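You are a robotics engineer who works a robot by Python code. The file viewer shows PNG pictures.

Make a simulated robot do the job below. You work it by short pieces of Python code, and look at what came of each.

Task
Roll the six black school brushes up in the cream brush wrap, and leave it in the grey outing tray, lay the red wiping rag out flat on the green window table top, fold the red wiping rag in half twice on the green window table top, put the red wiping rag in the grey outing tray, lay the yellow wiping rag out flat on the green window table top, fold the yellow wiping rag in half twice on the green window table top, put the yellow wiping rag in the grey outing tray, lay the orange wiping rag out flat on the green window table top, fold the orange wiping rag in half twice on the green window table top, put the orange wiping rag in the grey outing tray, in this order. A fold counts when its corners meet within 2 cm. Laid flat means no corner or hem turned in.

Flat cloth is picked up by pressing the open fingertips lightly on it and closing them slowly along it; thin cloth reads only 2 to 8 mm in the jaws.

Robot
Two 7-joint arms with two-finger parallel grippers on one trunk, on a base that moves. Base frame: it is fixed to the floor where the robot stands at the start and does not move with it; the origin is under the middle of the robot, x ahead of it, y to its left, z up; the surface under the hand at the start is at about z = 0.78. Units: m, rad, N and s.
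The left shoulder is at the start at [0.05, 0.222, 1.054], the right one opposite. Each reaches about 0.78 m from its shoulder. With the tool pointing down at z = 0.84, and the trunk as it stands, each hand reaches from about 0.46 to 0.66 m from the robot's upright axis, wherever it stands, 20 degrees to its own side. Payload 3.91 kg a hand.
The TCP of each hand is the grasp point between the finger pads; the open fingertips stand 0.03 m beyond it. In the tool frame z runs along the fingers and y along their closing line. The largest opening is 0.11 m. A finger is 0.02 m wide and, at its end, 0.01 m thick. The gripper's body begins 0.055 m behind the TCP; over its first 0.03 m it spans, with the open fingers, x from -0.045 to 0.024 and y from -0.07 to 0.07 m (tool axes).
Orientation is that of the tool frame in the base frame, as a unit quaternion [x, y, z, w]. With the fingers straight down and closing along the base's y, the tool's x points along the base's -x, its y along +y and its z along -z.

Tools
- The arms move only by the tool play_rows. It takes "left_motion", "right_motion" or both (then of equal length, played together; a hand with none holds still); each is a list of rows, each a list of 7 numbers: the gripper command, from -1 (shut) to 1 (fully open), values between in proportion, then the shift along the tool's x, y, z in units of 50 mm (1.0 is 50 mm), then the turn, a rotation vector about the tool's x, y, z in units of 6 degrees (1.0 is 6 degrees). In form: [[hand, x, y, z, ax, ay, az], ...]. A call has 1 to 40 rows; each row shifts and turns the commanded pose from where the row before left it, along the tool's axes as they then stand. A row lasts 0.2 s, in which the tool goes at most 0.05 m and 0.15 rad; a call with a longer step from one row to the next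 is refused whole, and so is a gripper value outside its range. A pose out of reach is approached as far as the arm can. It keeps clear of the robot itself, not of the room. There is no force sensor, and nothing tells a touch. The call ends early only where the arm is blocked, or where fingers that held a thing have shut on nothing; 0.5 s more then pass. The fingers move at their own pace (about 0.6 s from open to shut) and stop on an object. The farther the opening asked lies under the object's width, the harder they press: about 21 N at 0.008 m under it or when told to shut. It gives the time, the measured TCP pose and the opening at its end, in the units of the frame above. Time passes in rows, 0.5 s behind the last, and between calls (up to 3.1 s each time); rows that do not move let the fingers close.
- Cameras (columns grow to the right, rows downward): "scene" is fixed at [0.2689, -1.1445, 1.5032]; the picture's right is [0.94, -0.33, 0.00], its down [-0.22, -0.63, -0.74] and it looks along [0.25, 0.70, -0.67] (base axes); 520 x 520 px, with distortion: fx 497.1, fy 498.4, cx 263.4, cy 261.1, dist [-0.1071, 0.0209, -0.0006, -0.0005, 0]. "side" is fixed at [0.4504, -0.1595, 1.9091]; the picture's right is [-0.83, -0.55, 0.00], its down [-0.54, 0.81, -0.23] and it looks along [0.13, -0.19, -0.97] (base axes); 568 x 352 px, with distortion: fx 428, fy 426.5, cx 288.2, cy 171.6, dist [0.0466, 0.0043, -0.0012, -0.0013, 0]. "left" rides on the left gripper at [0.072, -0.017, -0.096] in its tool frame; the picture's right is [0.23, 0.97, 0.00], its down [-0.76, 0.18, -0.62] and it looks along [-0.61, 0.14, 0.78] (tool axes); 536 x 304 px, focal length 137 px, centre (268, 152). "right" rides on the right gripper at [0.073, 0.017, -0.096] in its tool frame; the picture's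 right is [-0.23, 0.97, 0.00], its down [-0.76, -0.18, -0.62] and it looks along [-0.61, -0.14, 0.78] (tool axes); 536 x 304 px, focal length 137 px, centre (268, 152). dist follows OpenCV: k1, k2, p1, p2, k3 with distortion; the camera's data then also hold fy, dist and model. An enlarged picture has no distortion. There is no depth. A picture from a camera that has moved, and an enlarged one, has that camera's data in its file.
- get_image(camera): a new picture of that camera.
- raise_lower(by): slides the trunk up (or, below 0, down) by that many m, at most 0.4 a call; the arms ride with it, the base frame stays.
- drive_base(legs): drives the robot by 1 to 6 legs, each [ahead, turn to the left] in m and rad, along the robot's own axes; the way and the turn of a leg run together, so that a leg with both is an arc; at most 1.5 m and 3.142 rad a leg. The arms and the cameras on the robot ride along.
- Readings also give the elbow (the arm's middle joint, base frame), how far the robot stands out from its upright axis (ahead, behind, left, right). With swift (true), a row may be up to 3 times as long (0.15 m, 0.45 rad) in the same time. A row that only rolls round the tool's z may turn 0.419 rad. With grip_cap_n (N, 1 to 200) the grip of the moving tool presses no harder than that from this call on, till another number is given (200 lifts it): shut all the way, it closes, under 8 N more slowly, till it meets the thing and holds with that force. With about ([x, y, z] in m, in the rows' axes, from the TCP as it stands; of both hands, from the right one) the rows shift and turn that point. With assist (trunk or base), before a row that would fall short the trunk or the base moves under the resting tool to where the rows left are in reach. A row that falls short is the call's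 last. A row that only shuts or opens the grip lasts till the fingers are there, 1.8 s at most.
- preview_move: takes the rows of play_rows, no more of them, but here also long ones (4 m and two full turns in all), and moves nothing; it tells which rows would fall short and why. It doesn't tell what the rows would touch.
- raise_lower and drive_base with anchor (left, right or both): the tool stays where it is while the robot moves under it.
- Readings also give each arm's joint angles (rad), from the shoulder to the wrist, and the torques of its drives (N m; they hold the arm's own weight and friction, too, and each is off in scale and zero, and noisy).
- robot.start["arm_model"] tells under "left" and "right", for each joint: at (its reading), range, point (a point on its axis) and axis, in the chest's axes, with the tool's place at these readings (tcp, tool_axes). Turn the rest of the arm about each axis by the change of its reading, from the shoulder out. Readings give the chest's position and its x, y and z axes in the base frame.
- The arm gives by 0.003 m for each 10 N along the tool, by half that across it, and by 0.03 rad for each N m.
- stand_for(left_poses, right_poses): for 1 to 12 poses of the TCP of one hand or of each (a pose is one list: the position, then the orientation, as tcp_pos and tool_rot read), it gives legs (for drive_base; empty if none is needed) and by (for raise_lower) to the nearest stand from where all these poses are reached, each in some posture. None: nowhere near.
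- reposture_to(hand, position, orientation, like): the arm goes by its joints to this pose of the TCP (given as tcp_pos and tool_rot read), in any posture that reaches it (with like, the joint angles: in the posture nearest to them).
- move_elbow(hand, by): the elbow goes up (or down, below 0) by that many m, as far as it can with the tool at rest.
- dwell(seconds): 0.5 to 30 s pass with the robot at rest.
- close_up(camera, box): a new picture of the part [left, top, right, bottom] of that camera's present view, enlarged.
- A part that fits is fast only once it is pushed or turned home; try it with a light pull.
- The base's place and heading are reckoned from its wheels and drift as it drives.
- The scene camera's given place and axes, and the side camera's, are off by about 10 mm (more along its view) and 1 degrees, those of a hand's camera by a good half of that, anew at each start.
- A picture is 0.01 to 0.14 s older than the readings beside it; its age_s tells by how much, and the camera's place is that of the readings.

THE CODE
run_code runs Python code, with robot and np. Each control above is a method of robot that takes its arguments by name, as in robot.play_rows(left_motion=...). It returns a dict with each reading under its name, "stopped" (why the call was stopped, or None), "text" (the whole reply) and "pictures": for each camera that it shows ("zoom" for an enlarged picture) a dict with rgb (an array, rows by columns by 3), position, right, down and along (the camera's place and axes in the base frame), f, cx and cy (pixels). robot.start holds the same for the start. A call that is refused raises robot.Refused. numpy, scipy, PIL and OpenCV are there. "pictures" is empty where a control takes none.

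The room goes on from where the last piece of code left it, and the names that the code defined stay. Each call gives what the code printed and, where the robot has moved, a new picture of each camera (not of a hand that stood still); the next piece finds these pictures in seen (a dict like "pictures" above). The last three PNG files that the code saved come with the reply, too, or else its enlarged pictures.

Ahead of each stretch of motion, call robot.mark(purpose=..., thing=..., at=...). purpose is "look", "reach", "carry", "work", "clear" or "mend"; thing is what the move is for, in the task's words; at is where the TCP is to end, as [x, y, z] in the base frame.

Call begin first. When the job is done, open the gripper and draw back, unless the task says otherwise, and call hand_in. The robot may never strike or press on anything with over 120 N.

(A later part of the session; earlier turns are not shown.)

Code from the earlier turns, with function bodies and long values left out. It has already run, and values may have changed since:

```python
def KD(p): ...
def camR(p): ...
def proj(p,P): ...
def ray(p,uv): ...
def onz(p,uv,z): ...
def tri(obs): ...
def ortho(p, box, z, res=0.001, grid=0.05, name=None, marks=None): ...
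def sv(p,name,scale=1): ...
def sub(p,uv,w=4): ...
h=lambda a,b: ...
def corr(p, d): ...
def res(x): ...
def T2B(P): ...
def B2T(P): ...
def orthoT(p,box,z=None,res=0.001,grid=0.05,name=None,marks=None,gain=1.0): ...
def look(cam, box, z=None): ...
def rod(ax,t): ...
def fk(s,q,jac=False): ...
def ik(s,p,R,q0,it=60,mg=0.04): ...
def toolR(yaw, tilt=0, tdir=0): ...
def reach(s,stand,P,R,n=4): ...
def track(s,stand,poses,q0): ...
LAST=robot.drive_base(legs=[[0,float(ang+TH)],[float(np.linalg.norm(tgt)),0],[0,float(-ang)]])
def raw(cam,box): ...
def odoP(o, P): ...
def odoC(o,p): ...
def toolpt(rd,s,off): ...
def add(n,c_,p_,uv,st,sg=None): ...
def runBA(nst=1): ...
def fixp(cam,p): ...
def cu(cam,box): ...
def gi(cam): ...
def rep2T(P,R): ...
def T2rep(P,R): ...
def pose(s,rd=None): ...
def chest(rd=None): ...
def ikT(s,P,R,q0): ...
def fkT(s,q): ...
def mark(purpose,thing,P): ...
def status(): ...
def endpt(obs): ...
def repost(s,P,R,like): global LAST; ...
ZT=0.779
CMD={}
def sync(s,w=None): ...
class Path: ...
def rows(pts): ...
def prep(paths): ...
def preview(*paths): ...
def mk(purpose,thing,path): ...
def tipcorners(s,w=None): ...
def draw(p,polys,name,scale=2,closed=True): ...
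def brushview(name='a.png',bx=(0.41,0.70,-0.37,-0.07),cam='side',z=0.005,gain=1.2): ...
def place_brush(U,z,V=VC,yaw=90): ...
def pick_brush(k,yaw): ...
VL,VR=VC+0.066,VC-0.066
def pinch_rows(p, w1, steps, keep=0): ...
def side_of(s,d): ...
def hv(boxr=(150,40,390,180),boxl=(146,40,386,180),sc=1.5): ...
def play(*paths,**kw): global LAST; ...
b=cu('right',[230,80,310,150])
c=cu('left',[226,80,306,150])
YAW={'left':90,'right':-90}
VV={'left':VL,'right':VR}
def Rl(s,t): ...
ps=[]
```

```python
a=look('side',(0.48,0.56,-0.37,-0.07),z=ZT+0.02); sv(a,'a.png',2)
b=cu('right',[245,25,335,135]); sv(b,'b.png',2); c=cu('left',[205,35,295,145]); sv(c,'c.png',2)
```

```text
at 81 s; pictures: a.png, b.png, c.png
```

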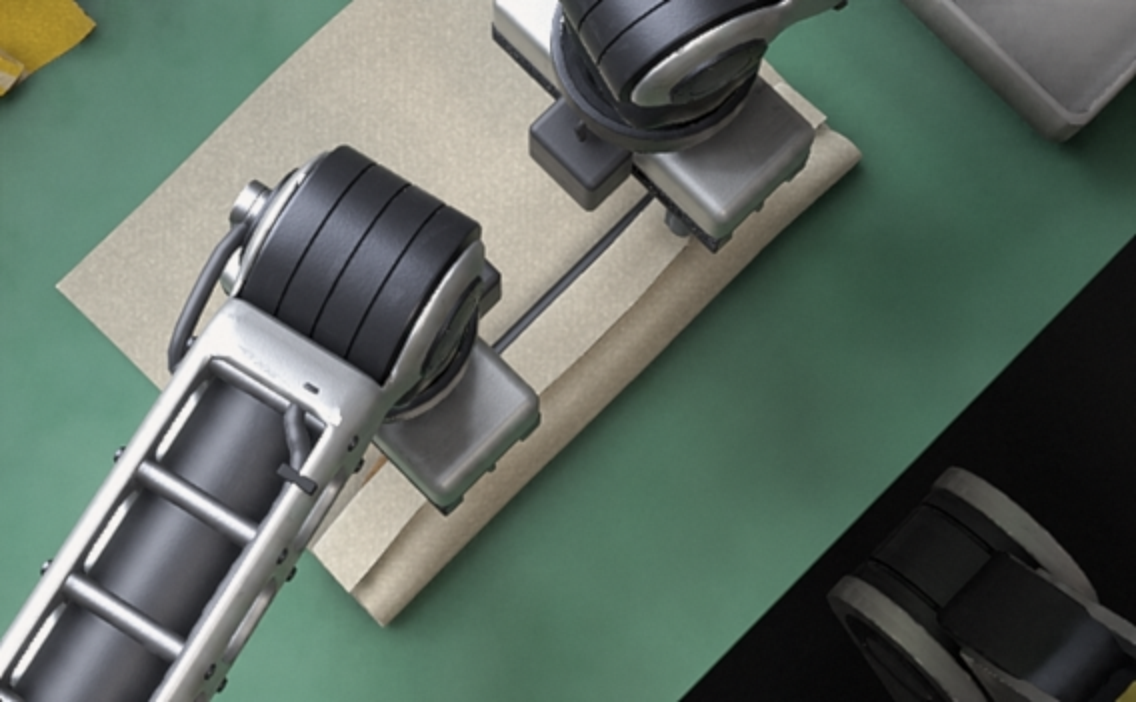

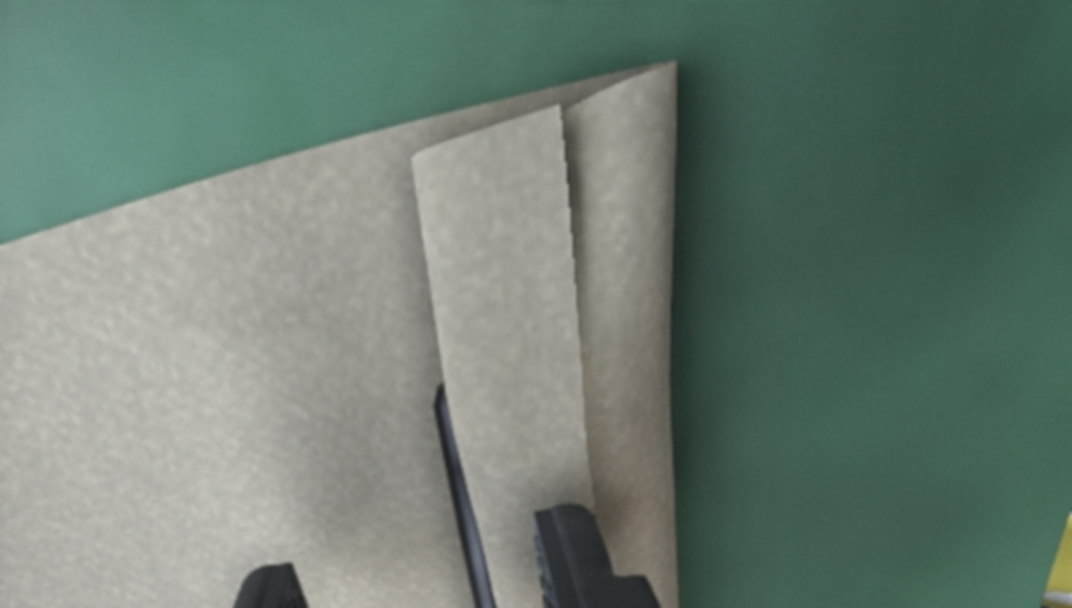

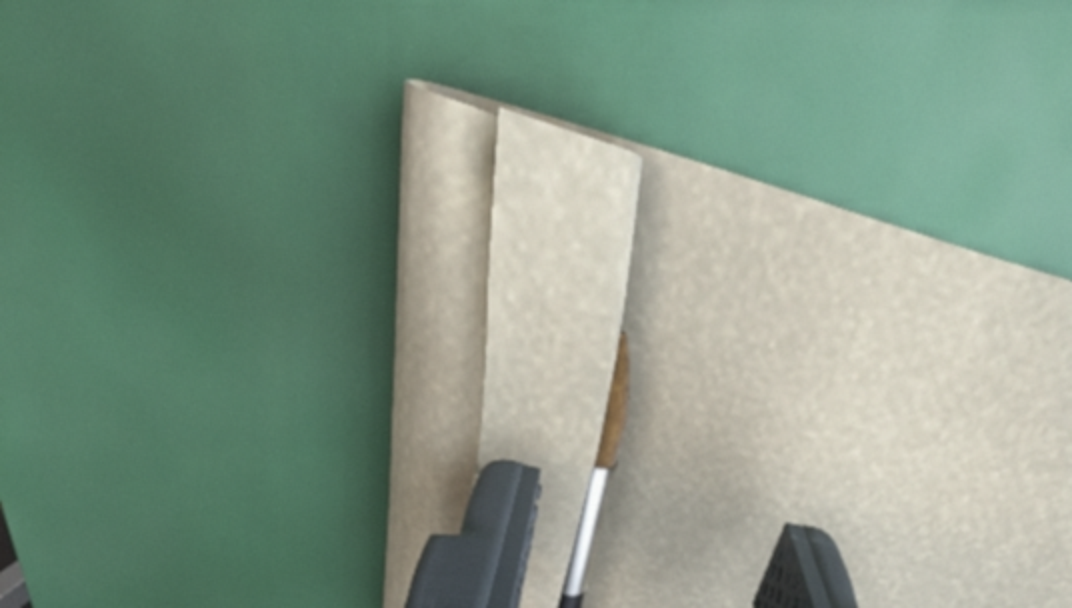

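```python
def triT(obs):
    X,e=tri(obs); return (B2T(X)-[0,0,ZT]).round(4),np.round(e,4)
def onT(p,uv,z=0.001): return B2T(onz(p,uv,ZT+z))-[0,0,ZT]
print('R free',triT([(a,h(828,119)),(b,h(559,104))]),'R apex',triT([(a,h(766,60)),(b,h(413,157))]),'R fold',triT([(a,h(861,156)),(b,h(677,62))]))
print('L free',triT([(a,h(352,593)),(c,h(499,107))]),'L apex',triT([(a,h(309,547)),(c,h(641,154))]),'L fold',triT([(a,h(384,628)),(c,h(407,80))]))
for z in(0.02,0.024,0.028): print(z,onT(b,[h(590,490),h(470,490)],z),onT(c,[h(480,450),h(598,450)],z), onT(a,[h(690,240),h(545,390),h(655,200)],z))
```

```text
R free (array([ 0.5136, -0.3537,  0.0115]), array([0.0003, 0.0003])) R apex (array([ 0.542 , -0.3513,  0.0246]), array([0.004, 0.004])) R fold (array([ 0.4942, -0.354 ,  0.0072]), array([0.0004, 0.0004]))
L free (array([ 0.5099, -0.0942,  0.0174]), array([0.0003, 0.0003])) L apex (array([ 0.5328, -0.0941,  0.0234]), array([0.0003, 0.0003])) L fold (array([ 0.4927, -0.0948,  0.0078]), array([0.0001, 0.0001]))
0.02 [[ 0.5161 -0.2932  0.02  ]
 [ 0.539  -0.2991  0.02  ]] [[ 0.5141 -0.1485  0.02  ]
 [ 0.5362 -0.1422  0.02  ]] [[ 0.5166 -0.2795  0.02  ]
 [ 0.514  -0.1992  0.02  ]
 [ 0.5368 -0.2808  0.02  ]]
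0.024 [[ 0.517  -0.2951  0.024 ]
 [ 0.5393 -0.3009  0.024 ]] [[ 0.5149 -0.1466  0.024 ]
 [ 0.5363 -0.1404  0.024 ]] [[ 0.5164 -0.2787  0.024 ]
 [ 0.5139 -0.1987  0.024 ]
 [ 0.5366 -0.28    0.024 ]]
0.028 [[ 0.5179 -0.297   0.028 ]
 [ 0.5395 -0.3026  0.028 ]] [[ 0.5156 -0.1446  0.028 ]
 [ 0.5364 -0.1387  0.028 ]] [[ 0.5163 -0.2779  0.028 ]
 [ 0.5137 -0.1982  0.028 ]
 [ 0.5363 -0.2792  0.028 ]]
at 81 s; pictures: none, as the robot has not moved
```

```python
def finger(s,U,z,t,w,which):
    # tip-centre pose that puts the inner tip corner of the near (-1) / far (+1) finger at (U,z)
    R=Rl(s,t); y=R[:,1]*np.sign(R[0,1]); return np.array([U,VV[s],z])-which*y*w/2,R,w
ps=[]
for s,e in(('left',0.5135),('right',0.5165)):
    p=Path(s)
    for du,z in((0.004,0.029),(-0.003,0.025),(-0.0035,0.018),(-0.003,0.0155),(0.0,0.0155),(0.003,0.016),(0.0045,0.019),(0.006,0.023),(0.008,0.027),(0.011,0.031),(0.015,0.034)):
        p.add(*finger(s,e+du,z,0,0.045,-1))
    ps.append(p)
play(*ps); hv(); p=brushview(bx=(0.40,0.70,-0.38,-0.06))
```

```text
left tip [ 0.5507 -0.1539  0.0346] err mm [-0.3  0.1  0.6] rot err [ 0.2 -0.1  0.3] w 0.0453 q [ 1.53  0.43 -1.6   1.83  1.52 -1.54 -0.18] tq [11.74, -0.3, 5.86, -0.05]
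right tip [ 0.5546 -0.2858  0.0349] err mm [0.6 0.2 0.9] rot err [-0.2 -0.1  0. ] w 0.0453 q [ 1.56  0.54 -1.62  1.88  1.54 -1.52 -0.21] tq [12.81, -0.06, 6.28, 0.78]
at 84 s; pictures: scene, right, left, side, b.png, c.png, a.png
```

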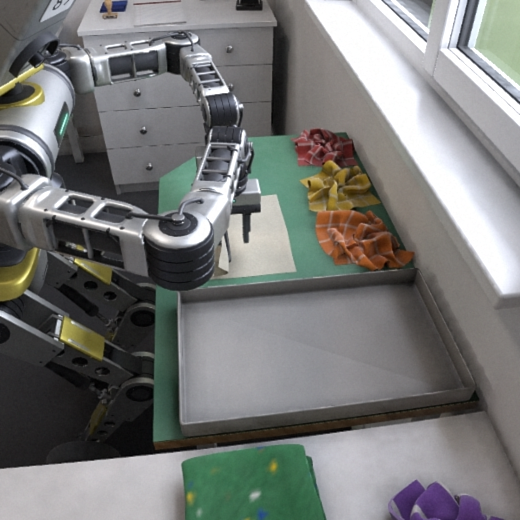

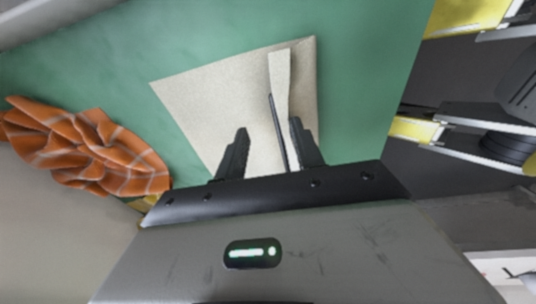

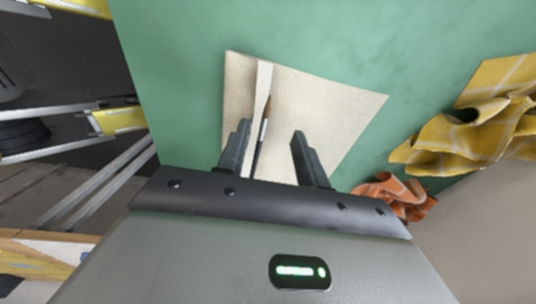

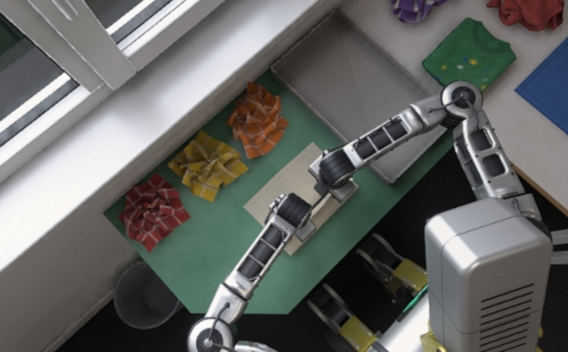

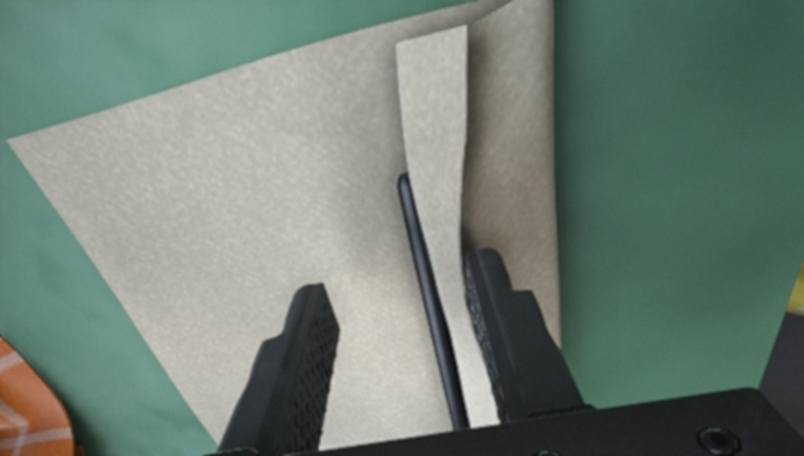

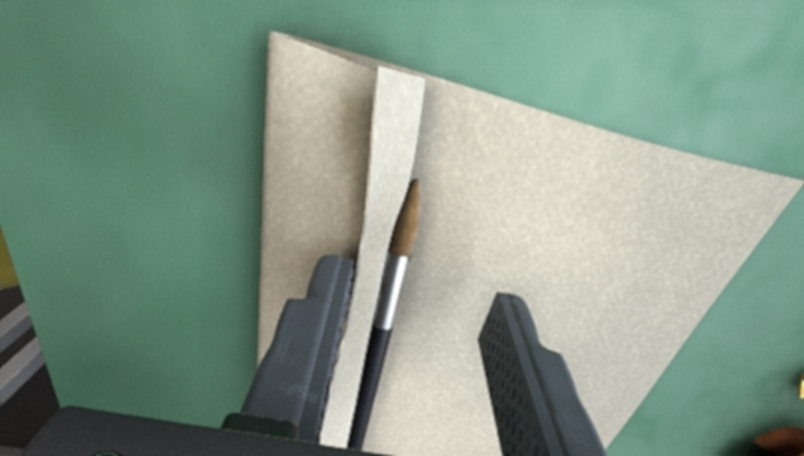

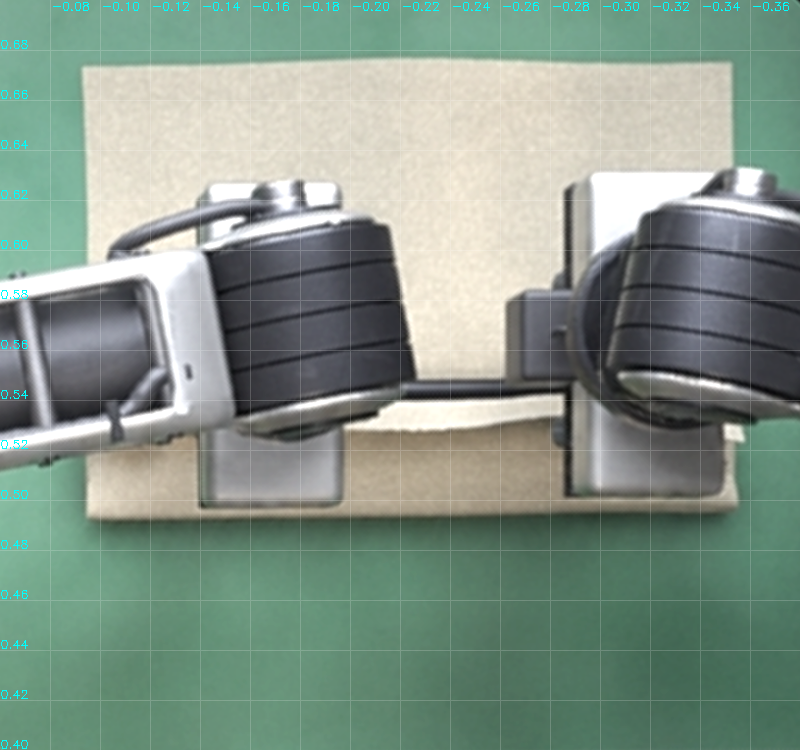

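```python
ps=[]
for s in YAW:
    p=Path(s)
    for u,z in((0.537,0.035),(0.545,0.034),(0.552,0.031),(0.558,0.027)):
        p.add(*finger(s,u,z,0,0.045,-1))
    ps.append(p)
play(*ps); hv(); p=brushview(bx=(0.40,0.70,-0.38,-0.06))
```

```text
left tip [ 0.5804 -0.1542  0.0276] err mm [-0.1 -0.2  0.6] rot err [ 0.2 -0.1  0.3] w 0.0453 q [ 1.53  0.4  -1.61  1.7   1.52 -1.52 -0.28] tq [12.28, 0.48, 5.73, 0.33]
right tip [ 0.5805 -0.2857  0.0278] err mm [0.  0.3 0.8] rot err [-0.2 -0.1  0. ] w 0.0453 q [ 1.54  0.51 -1.62  1.77  1.53 -1.51 -0.3 ] tq [13.13, 0.43, 6.36, 0.79]
at 85 s; pictures: scene, right, left, side, b.png, c.png, a.png
```

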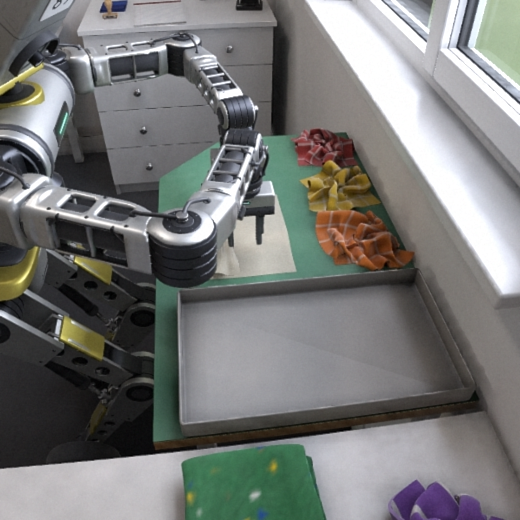

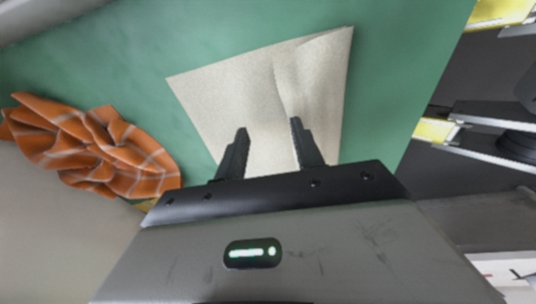

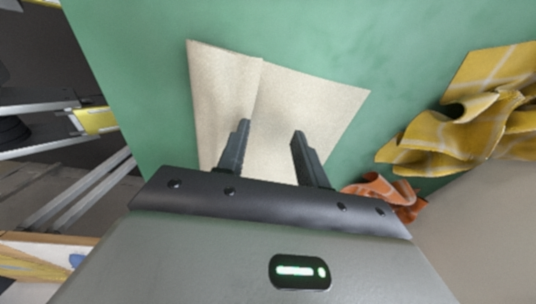

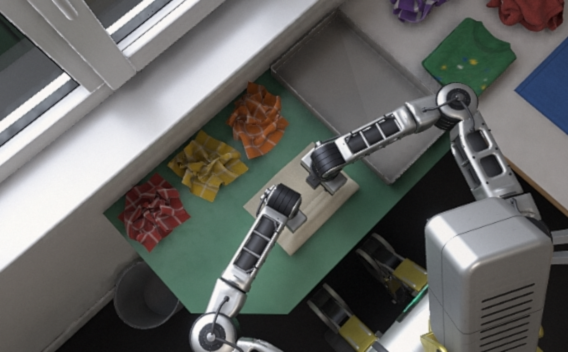

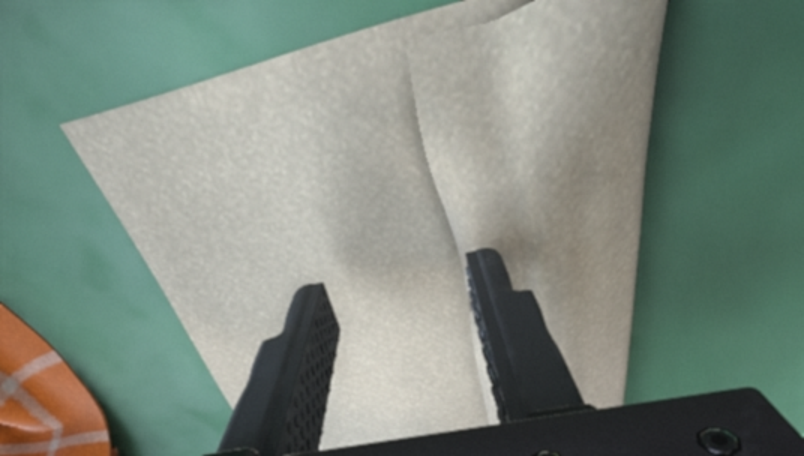

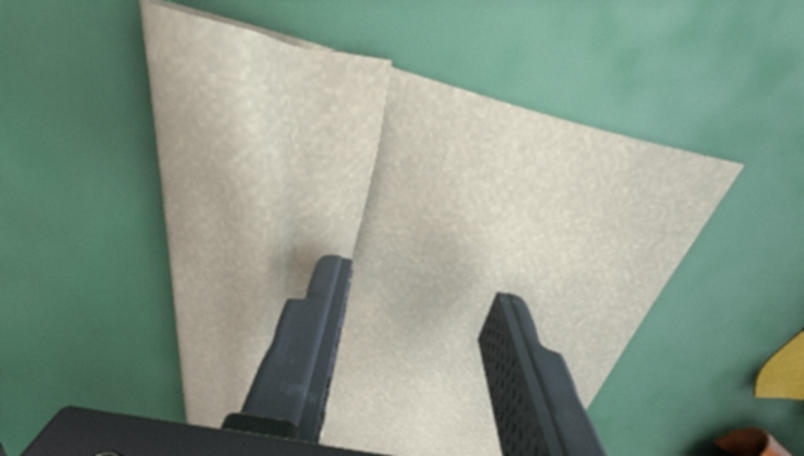

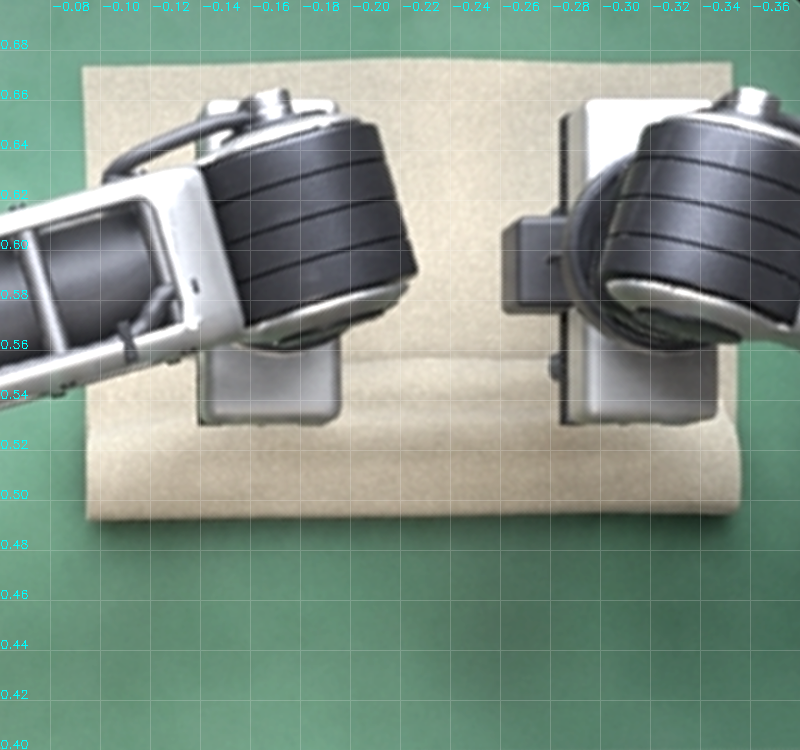

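```python
ps=[]
for s in YAW:
    p=Path(s).to([0.526,VV[s],0.0029],Rl(s,0),0.076,via=[[0.565,VV[s],0.048],[0.522,VV[s],0.055]],n=8,wt=(0,0.5))
    for w,u in((0.069,0.490),(0.062,0.491),(0.055,0.492),(0.048,0.4925),(0.042,0.493),(0.036,0.4935)):
        p.add(*finger(s,u,0.0029,0,w,-1))
    p.wait(2); ps.append(p)
mk('work','cream brush wrap',ps[0]); play(*ps,grip_cap_n=8); hv(); p=brushview(bx=(0.40,0.70,-0.38,-0.06))
```

```text
left tip [ 0.5113 -0.1545  0.0034] err mm [-0.2 -0.5  0.5] rot err [ 0.2 -0.5  0.4] w 0.0508 q [ 1.49  0.45 -1.66  1.97  1.44 -1.49 -0.04] tq [10.82, -0.32, 5.41, 0.54]
right tip [ 0.5119 -0.2858  0.0036] err mm [0.4 0.2 0.7] rot err [-0.  -0.4  0.1] w 0.0502 q [ 1.5   0.57 -1.68  2.04  1.45 -1.47 -0.08] tq [11.37, 0.66, 6.42, 0.42]
at 88 s; pictures: scene, right, left, side, b.png, c.png, a.png
```

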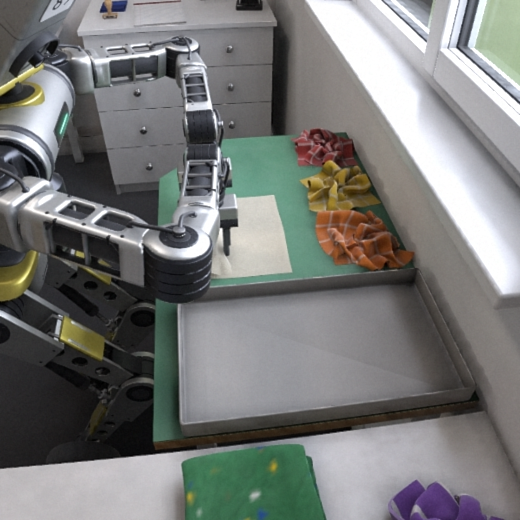

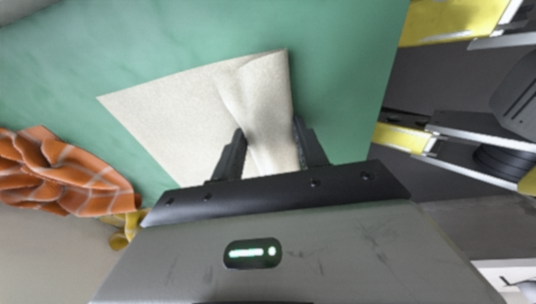

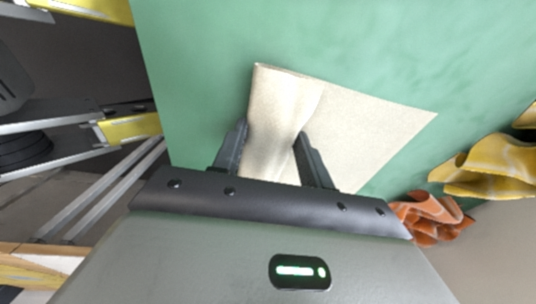

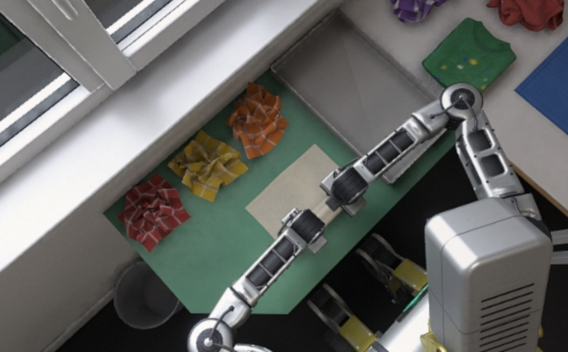

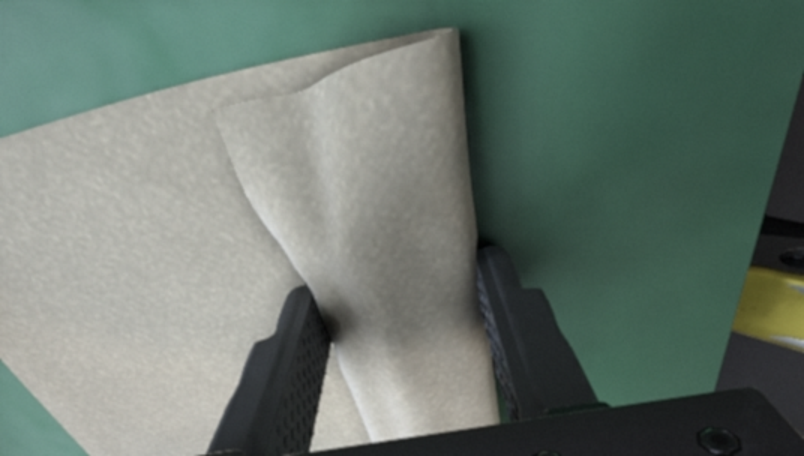

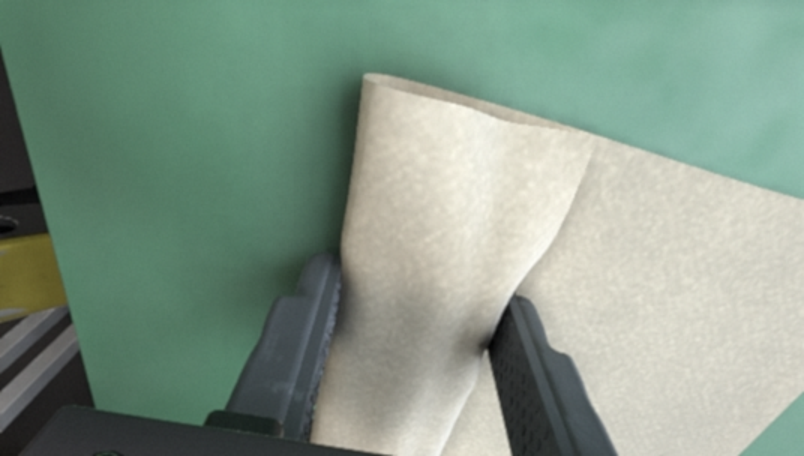

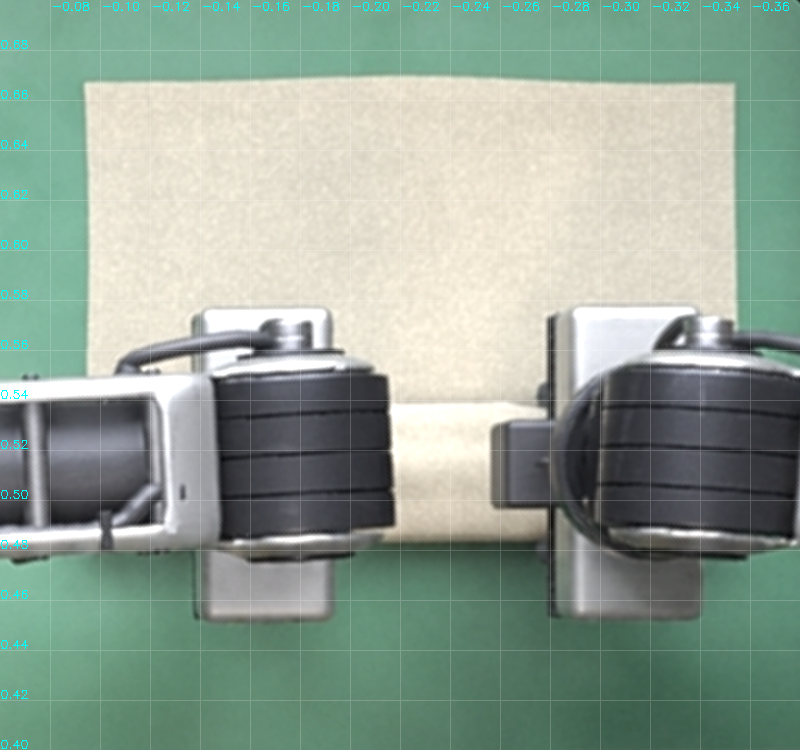

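```python
def stroke(s,t0,t1,U0,U1,w0,w1,wc,n,z0=0.0029,z1=0.0035):
    # tip the grip about the lower finger's tip; U: place of the tip centre
    p=Path(s)
    for k in range(1,n+1):
        f=k/n; t=t0+(t1-t0)*f; w=w0+(w1-w0)*f
        z=z0+(z1-z0)*f+(w/2+0.009)*abs(np.sin(np.radians(t)))
        p.add([U0+(U1-U0)*f,VV[s],z],Rl(s,t),wc)
    return p
for t1 in(-55,-60):
    preview(*[stroke(s,0,t1,0.5115,0.515,0.05,0.05,0.036,9) for s in YAW])
for U in (0.50,0.52):
    preview(*[Path(s).to([U,VV[s],0.025],Rl(s,50),n=10) for s in YAW])
```

```text
9 rows: every row is in reach
9 rows: every row is in reach
10 rows: every row is in reach
10 rows: every row is in reach
at 88 s; pictures: scene, side
```

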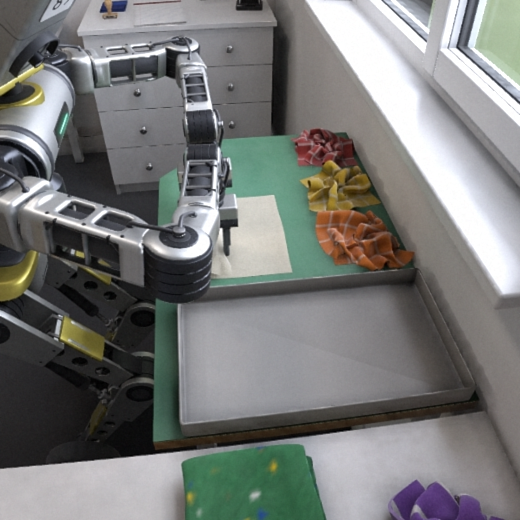

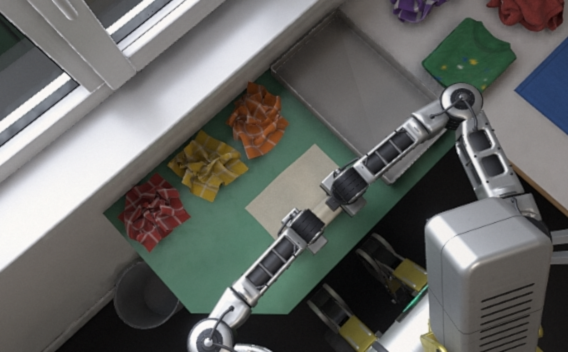

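```python
ps=[stroke(s,0,-62,0.5115,0.514,0.05,0.05,0.036,10) for s in YAW]
r=preview(*ps)
if 'every row' in r['text']:
    play(*ps); hv(); p=brushview(bx=(0.40,0.70,-0.38,-0.06)); status()
```

```text
10 rows: every row is in reach
left tip [ 0.5128 -0.1545  0.0337] err mm [-1.2 -0.5  0.2] rot err [ 0.1 -0.7 -0. ] w 0.036 q [ 1.45  0.07 -1.92  0.85  2.46 -2.02 -0.76] tq [13.85, -0.73, 4.09, -0.79]
right tip [ 0.5139 -0.2859  0.0334] err mm [-0.1  0.1 -0.1] rot err [ 0.1 -0.8 -0. ] w 0.036 q [ 1.44  0.2  -1.85  0.96  2.4  -2.02 -0.74] tq [14.9, 0.34, 4.95, 0.44]
STOPPED stopped in row 10 (left hand): the held thing left the tool; the commanded pose is now the measured one time_s: 91.0
left_tcp_pos: [0.4898, -0.2676, 0.8271]
left_tool_rot: [0.669, 0.541, -0.32, -0.397]
left_grip_width: 0.036
left_joint angles: [1.454, 0.068, -1.918, 0.853, 2.461, -2.018, -0.757]
left_joint torques: [13.85, -0.73, 4.09, -0.79, 0.29, -0.63, -0.18]
left_elbow: [0.484, -0.088, 1.013]
right_tcp_pos: [0.4632, -0.3963, 0.8269]
right_tool_rot: [-0.541, 0.669, 0.396, -0.319]
right_grip_width: 0.036
right_joint angles: [1.438, 0.195, -1.854, 0.96, 2.4, -2.018, -0.737]
right_joint torques: [14.9, 0.34, 4.95, 0.44, 0.43, -0.53, 0.18]
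right_elbow: [0.385, -0.563, 1.01]
left joints allow a turn about the tool's z of: [2.094, -3.84]
right joints allow a turn about the tool's z of: [4.014, -2.269]
trunk travel left (down, up): [-0.296, 0.186]
robot x, y, heading: [0.1016, -0.234, -0.195]
stands out: [0.61, 0.29, 0.3, 0.33]
chest position: [0.1014, -0.2389, 1.054]
chest axes: [[0.9803, -0.1977, 0.0], [0.1977, 0.9803, 0.0], [0.0, 0.0, 1.0]]
stopped in row 10 (left hand): the held thing left the tool; the commanded pose is now the measured one
left tcp [ 0.5392 -0.1545  0.8271] tip [ 0.5128 -0.1545  0.8127] z [-0.88  0.   -0.48] yaw 90.0 w 0.036 q [ 1.45  0.07 -1.92  0.85  2.46 -2.02 -0.76] tq [13.85, -0.73, 4.09, -0.79, 0.29, -0.63, -0.18] elb z 1.013
right tcp [ 0.5401 -0.286   0.8269] tip [ 0.5139 -0.2859  0.8124] z [-0.88  0.   -0.48] yaw -90.0 w 0.036 q [ 1.44  0.2  -1.85  0.96  2.4  -2.02 -0.74] tq [14.9, 0.34, 4.95, 0.44, 0.43, -0.53, 0.18] elb z 1.01
t 91.0 stopped stopped in row 10 (left hand): the held thing left the tool; the commanded pose is now the measured one chest [ 0.1534 -0.2079  1.054 ]
at 92 s; pictures: scene, right, left, side, b.png, c.png, a.png
```

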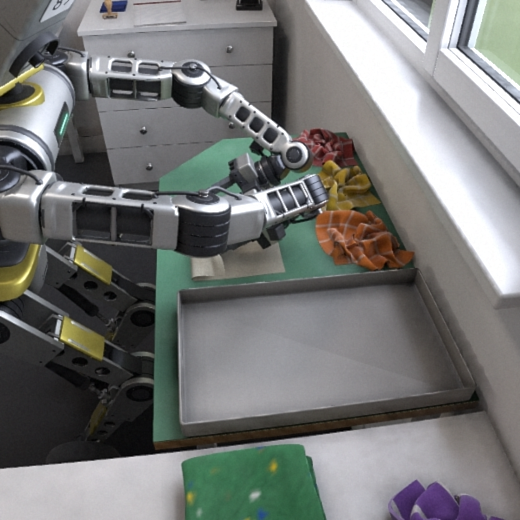

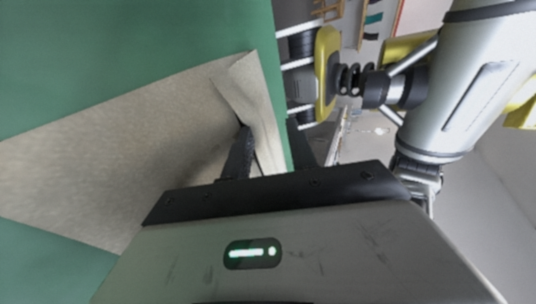

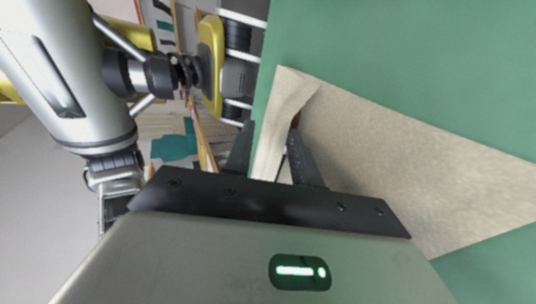

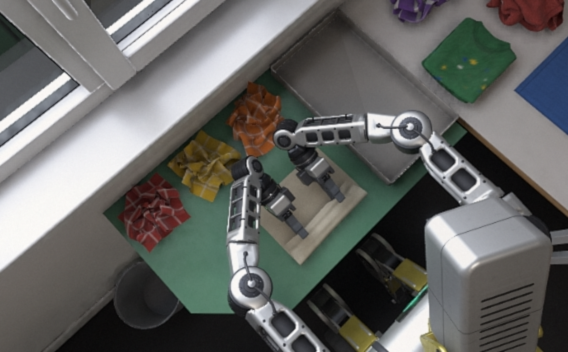

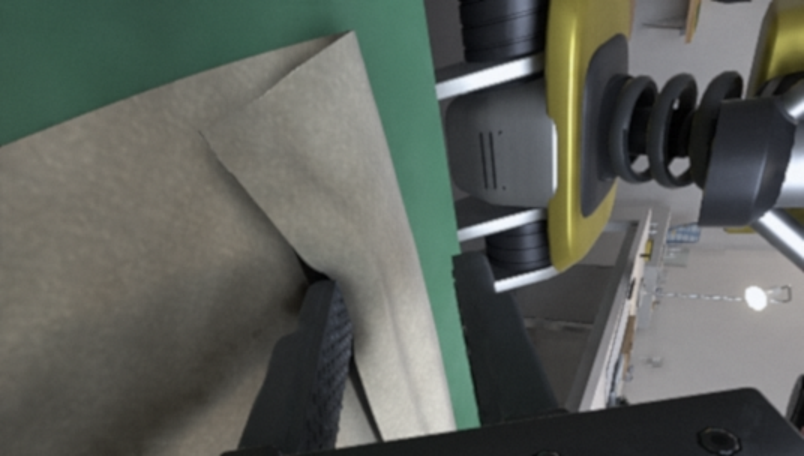

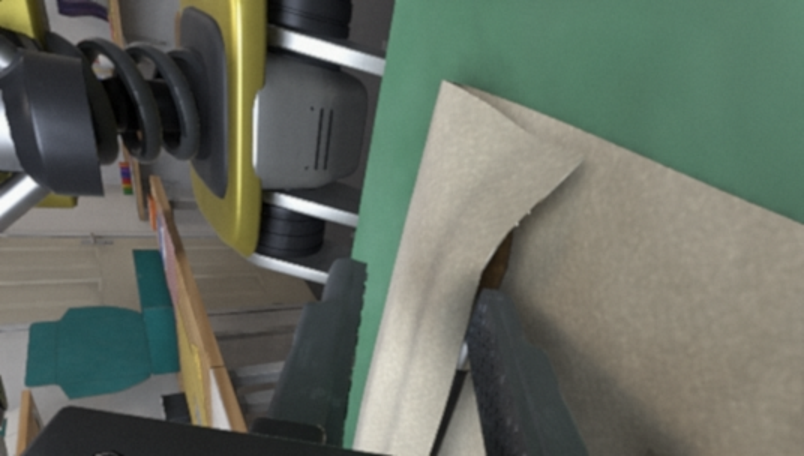

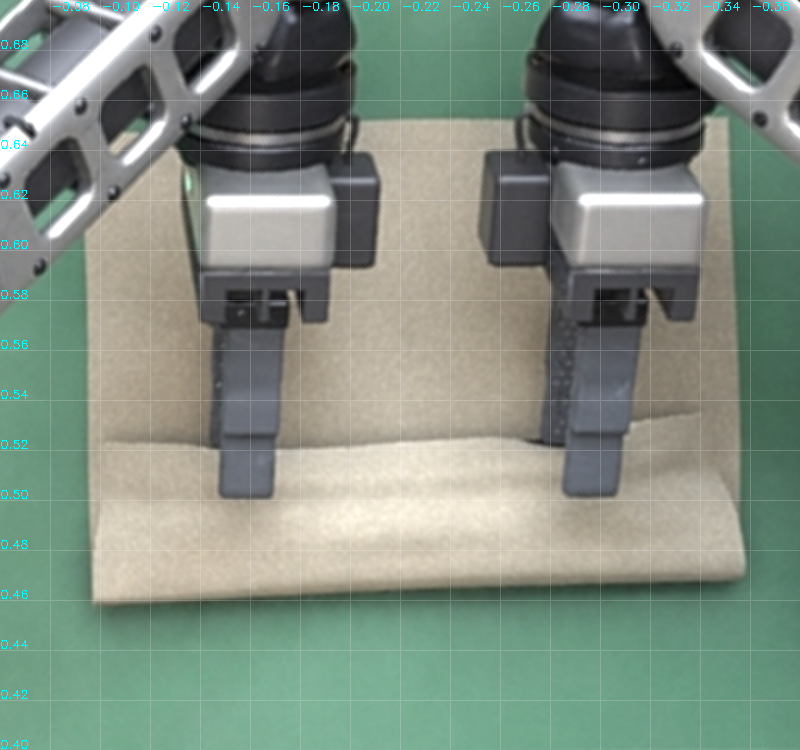

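```python
a=look('scene',(0.44,0.56,-0.37,-0.25),z=ZT+0.01); sv(a,'a.png',2)
b=cu('right',[195,35,315,185]); sv(b,'b.png',2); c=cu('left',[225,50,345,195]); sv(c,'c.png',2)
```

```text
at 92 s; pictures: a.png, b.png, c.png
```

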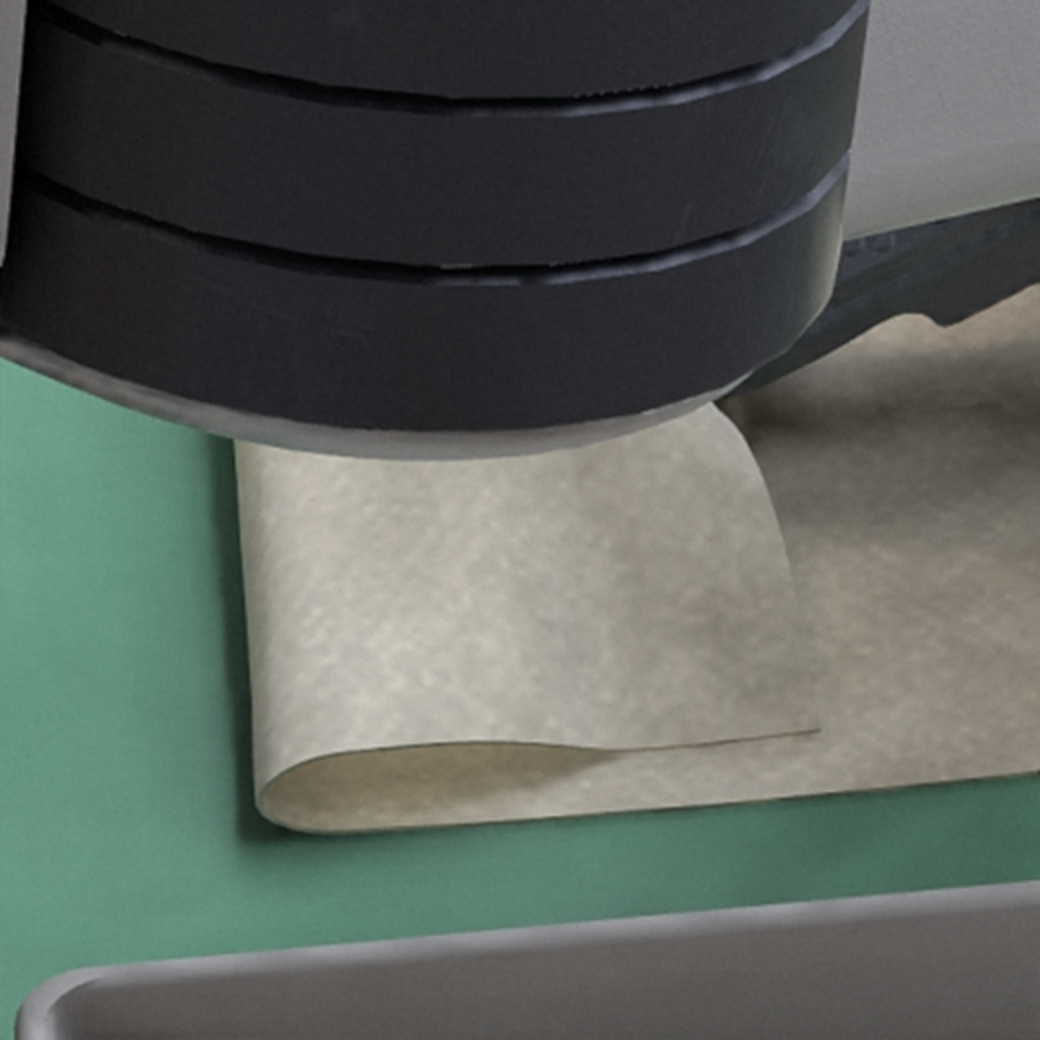

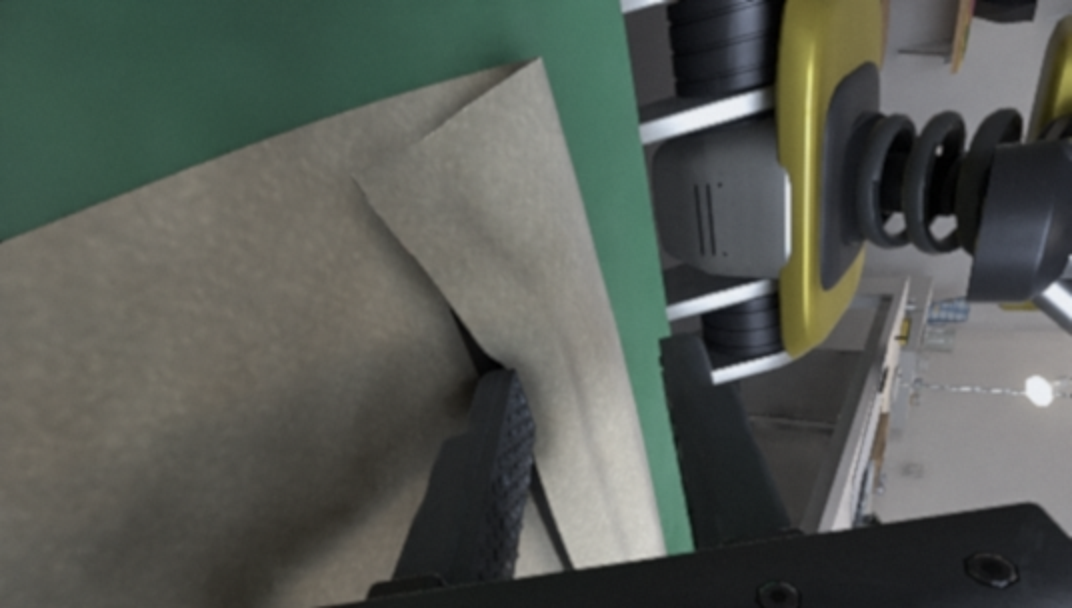

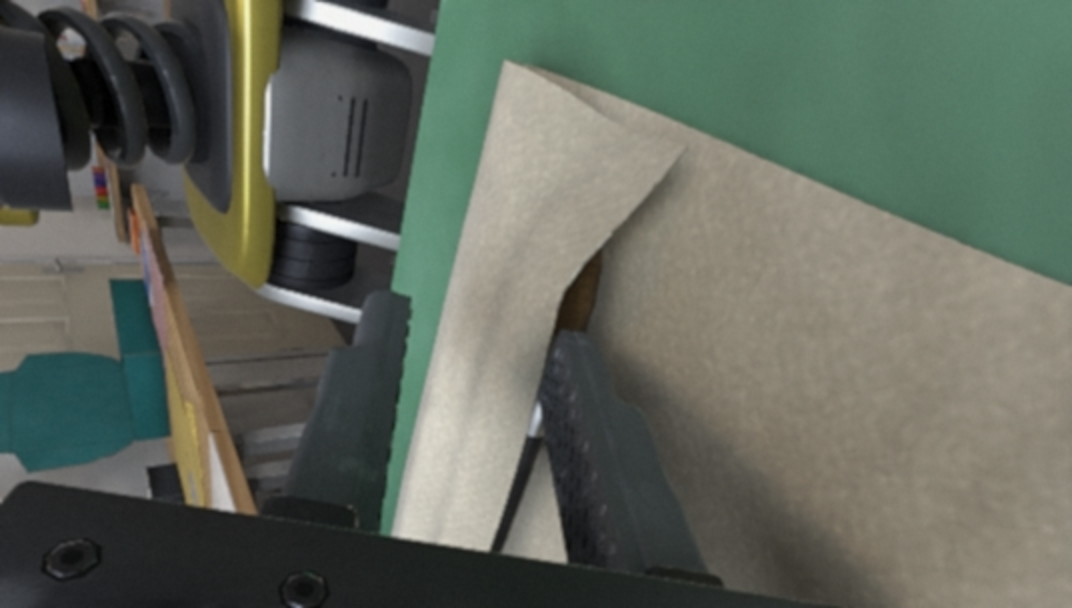

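```python
for s in YAW: CMD[s]=(CMD[s][0],CMD[s][1],0.036)
ps=[]
for s in YAW:
    P0=CMD[s][0]
    p=Path(s).to([0.6275,VV[s],0.008],Rl(s,0),0.04,via=[P0+[0.025,0,0.012],[0.6275,VV[s],0.05]],n=11).to([0.6275,VV[s],-0.0003],n=2).wait(1)
    ps.append(p)
r=preview(*ps)
if 'every row' in r['text']:
    mk('reach','cream brush wrap',ps[0]); play(*ps,grip_cap_n=200); hv((150,20,420,180),(116,20,386,180)); p=brushview(bx=(0.40,0.70,-0.38,-0.06))
```

```text
14 rows: every row is in reach
left tip [ 0.6277 -0.1539  0.0021] err mm [0.2 0.1 2.4] rot err [-0.1 -0.2  0.2] w 0.0391 q [ 1.77  0.26 -2.03  1.47  1.82 -1.19 -0.47] tq [10.99, -0.37, 4.25, -1.08]
right tip [ 0.6281 -0.2856  0.0023] err mm [0.6 0.4 2.6] rot err [-0.1 -0.1  0.2] w 0.0391 q [ 1.72  0.39 -1.95  1.54  1.72 -1.26 -0.47] tq [12.56, 0.31, 4.67, 0.12]
at 96 s; pictures: scene, right, left, side, b.png, c.png, a.png
```

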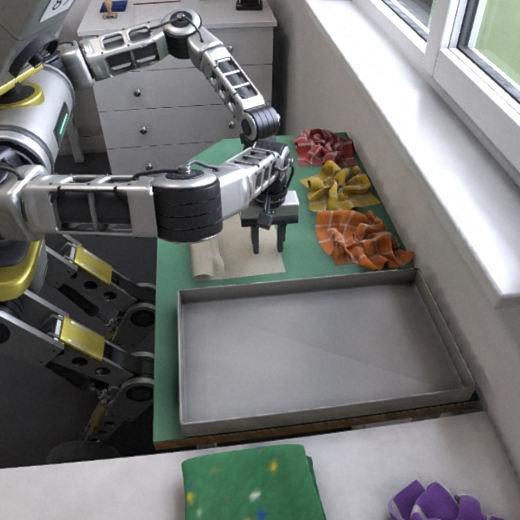

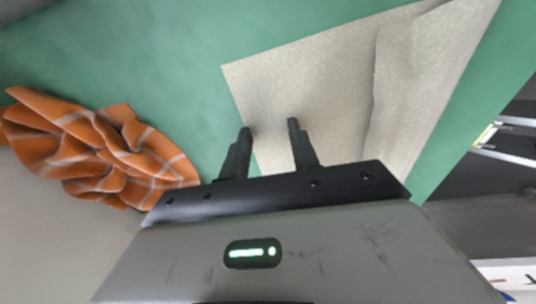

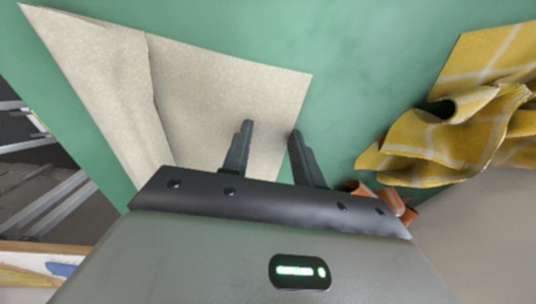

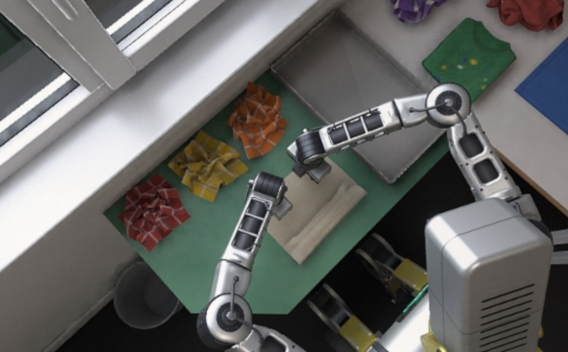

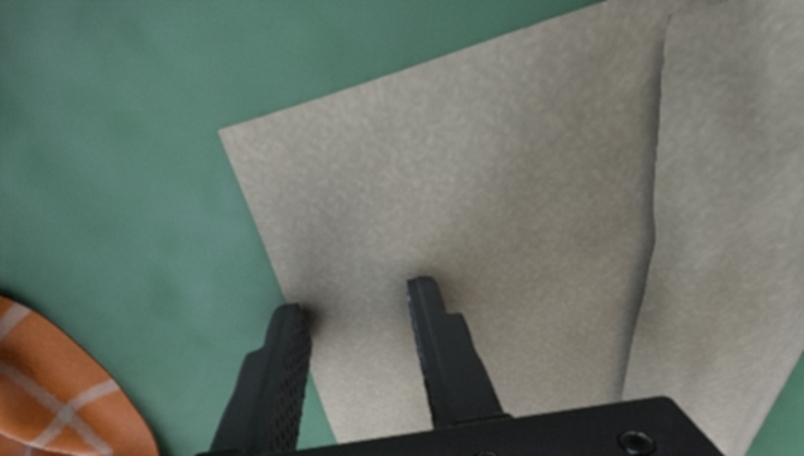

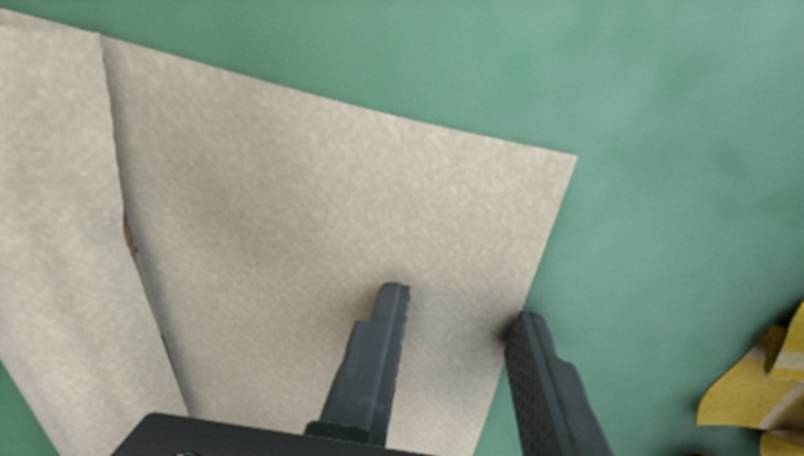

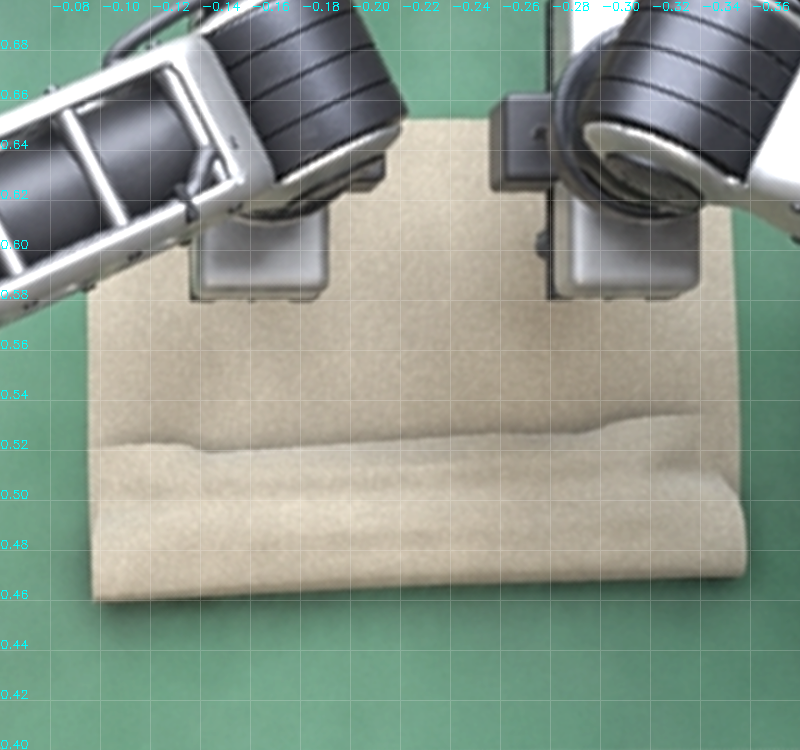

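```python
ps=[]
for s in YAW:
    p=pinch_rows(Path(s),0.0125,5,side_of(s,[-1,0,0])); p.grip(0).wait(1); ps.append(p)
mk('work','cream brush wrap',ps[0]); ok=play(*ps)
ps=[]
for s in YAW:
    p=Path(s)
    for k,th in enumerate(np.linspace(12,112,8)):
        r_=0.090-0.010*th/112
        p.add([0.519+r_*np.cos(np.radians(th)),VV[s],0.002+r_*np.sin(np.radians(th))],Rl(s,th/112*10),0)
    ps.append(p)
if ok and min(LAST['left_grip_width'],LAST['right_grip_width'])>0.001:
    mk('work','cream brush wrap',ps[0]); play(*ps)
hv((150,20,420,180),(116,20,386,180)); p=brushview(bx=(0.40,0.70,-0.38,-0.06))
```

```text
left tip [ 0.6134 -0.1544  0.0021] err mm [-0.4 -0.4  2.4] rot err [-0.2 -0.   0.1] w 0.0028 q [ 1.78  0.28 -2.03  1.53  1.8  -1.18 -0.42] tq [11.4, 0.79, 3.79, -1.11]
right tip [ 0.6146 -0.2855  0.0023] err mm [0.8 0.5 2.6] rot err [ 0.1 -0.5  0.2] w 0.0019 q [ 1.72  0.41 -1.95  1.61  1.7  -1.25 -0.41] tq [11.67, 0.35, 4.5, 0.13]
left tip [ 0.4886 -0.1538  0.0763] err mm [-0.4  0.2  0.2] rot err [0.1 0.1 0.1] w 0.0025 q [ 2.1   0.37 -1.99  2.2   1.69 -1.15  0.14] tq [9.5, 0.74, 4.5, -1.96]
right tip [ 0.4887 -0.2859  0.0762] err mm [-0.4  0.1 -0. ] rot err [-0.1  0.   0.1] w 0.0019 q [ 1.98  0.54 -1.9   2.27  1.6  -1.29  0.13] tq [10.16, 0.6, 4.76, -0.31]
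at 105 s; pictures: scene, right, left, side, b.png, c.png, a.png
```

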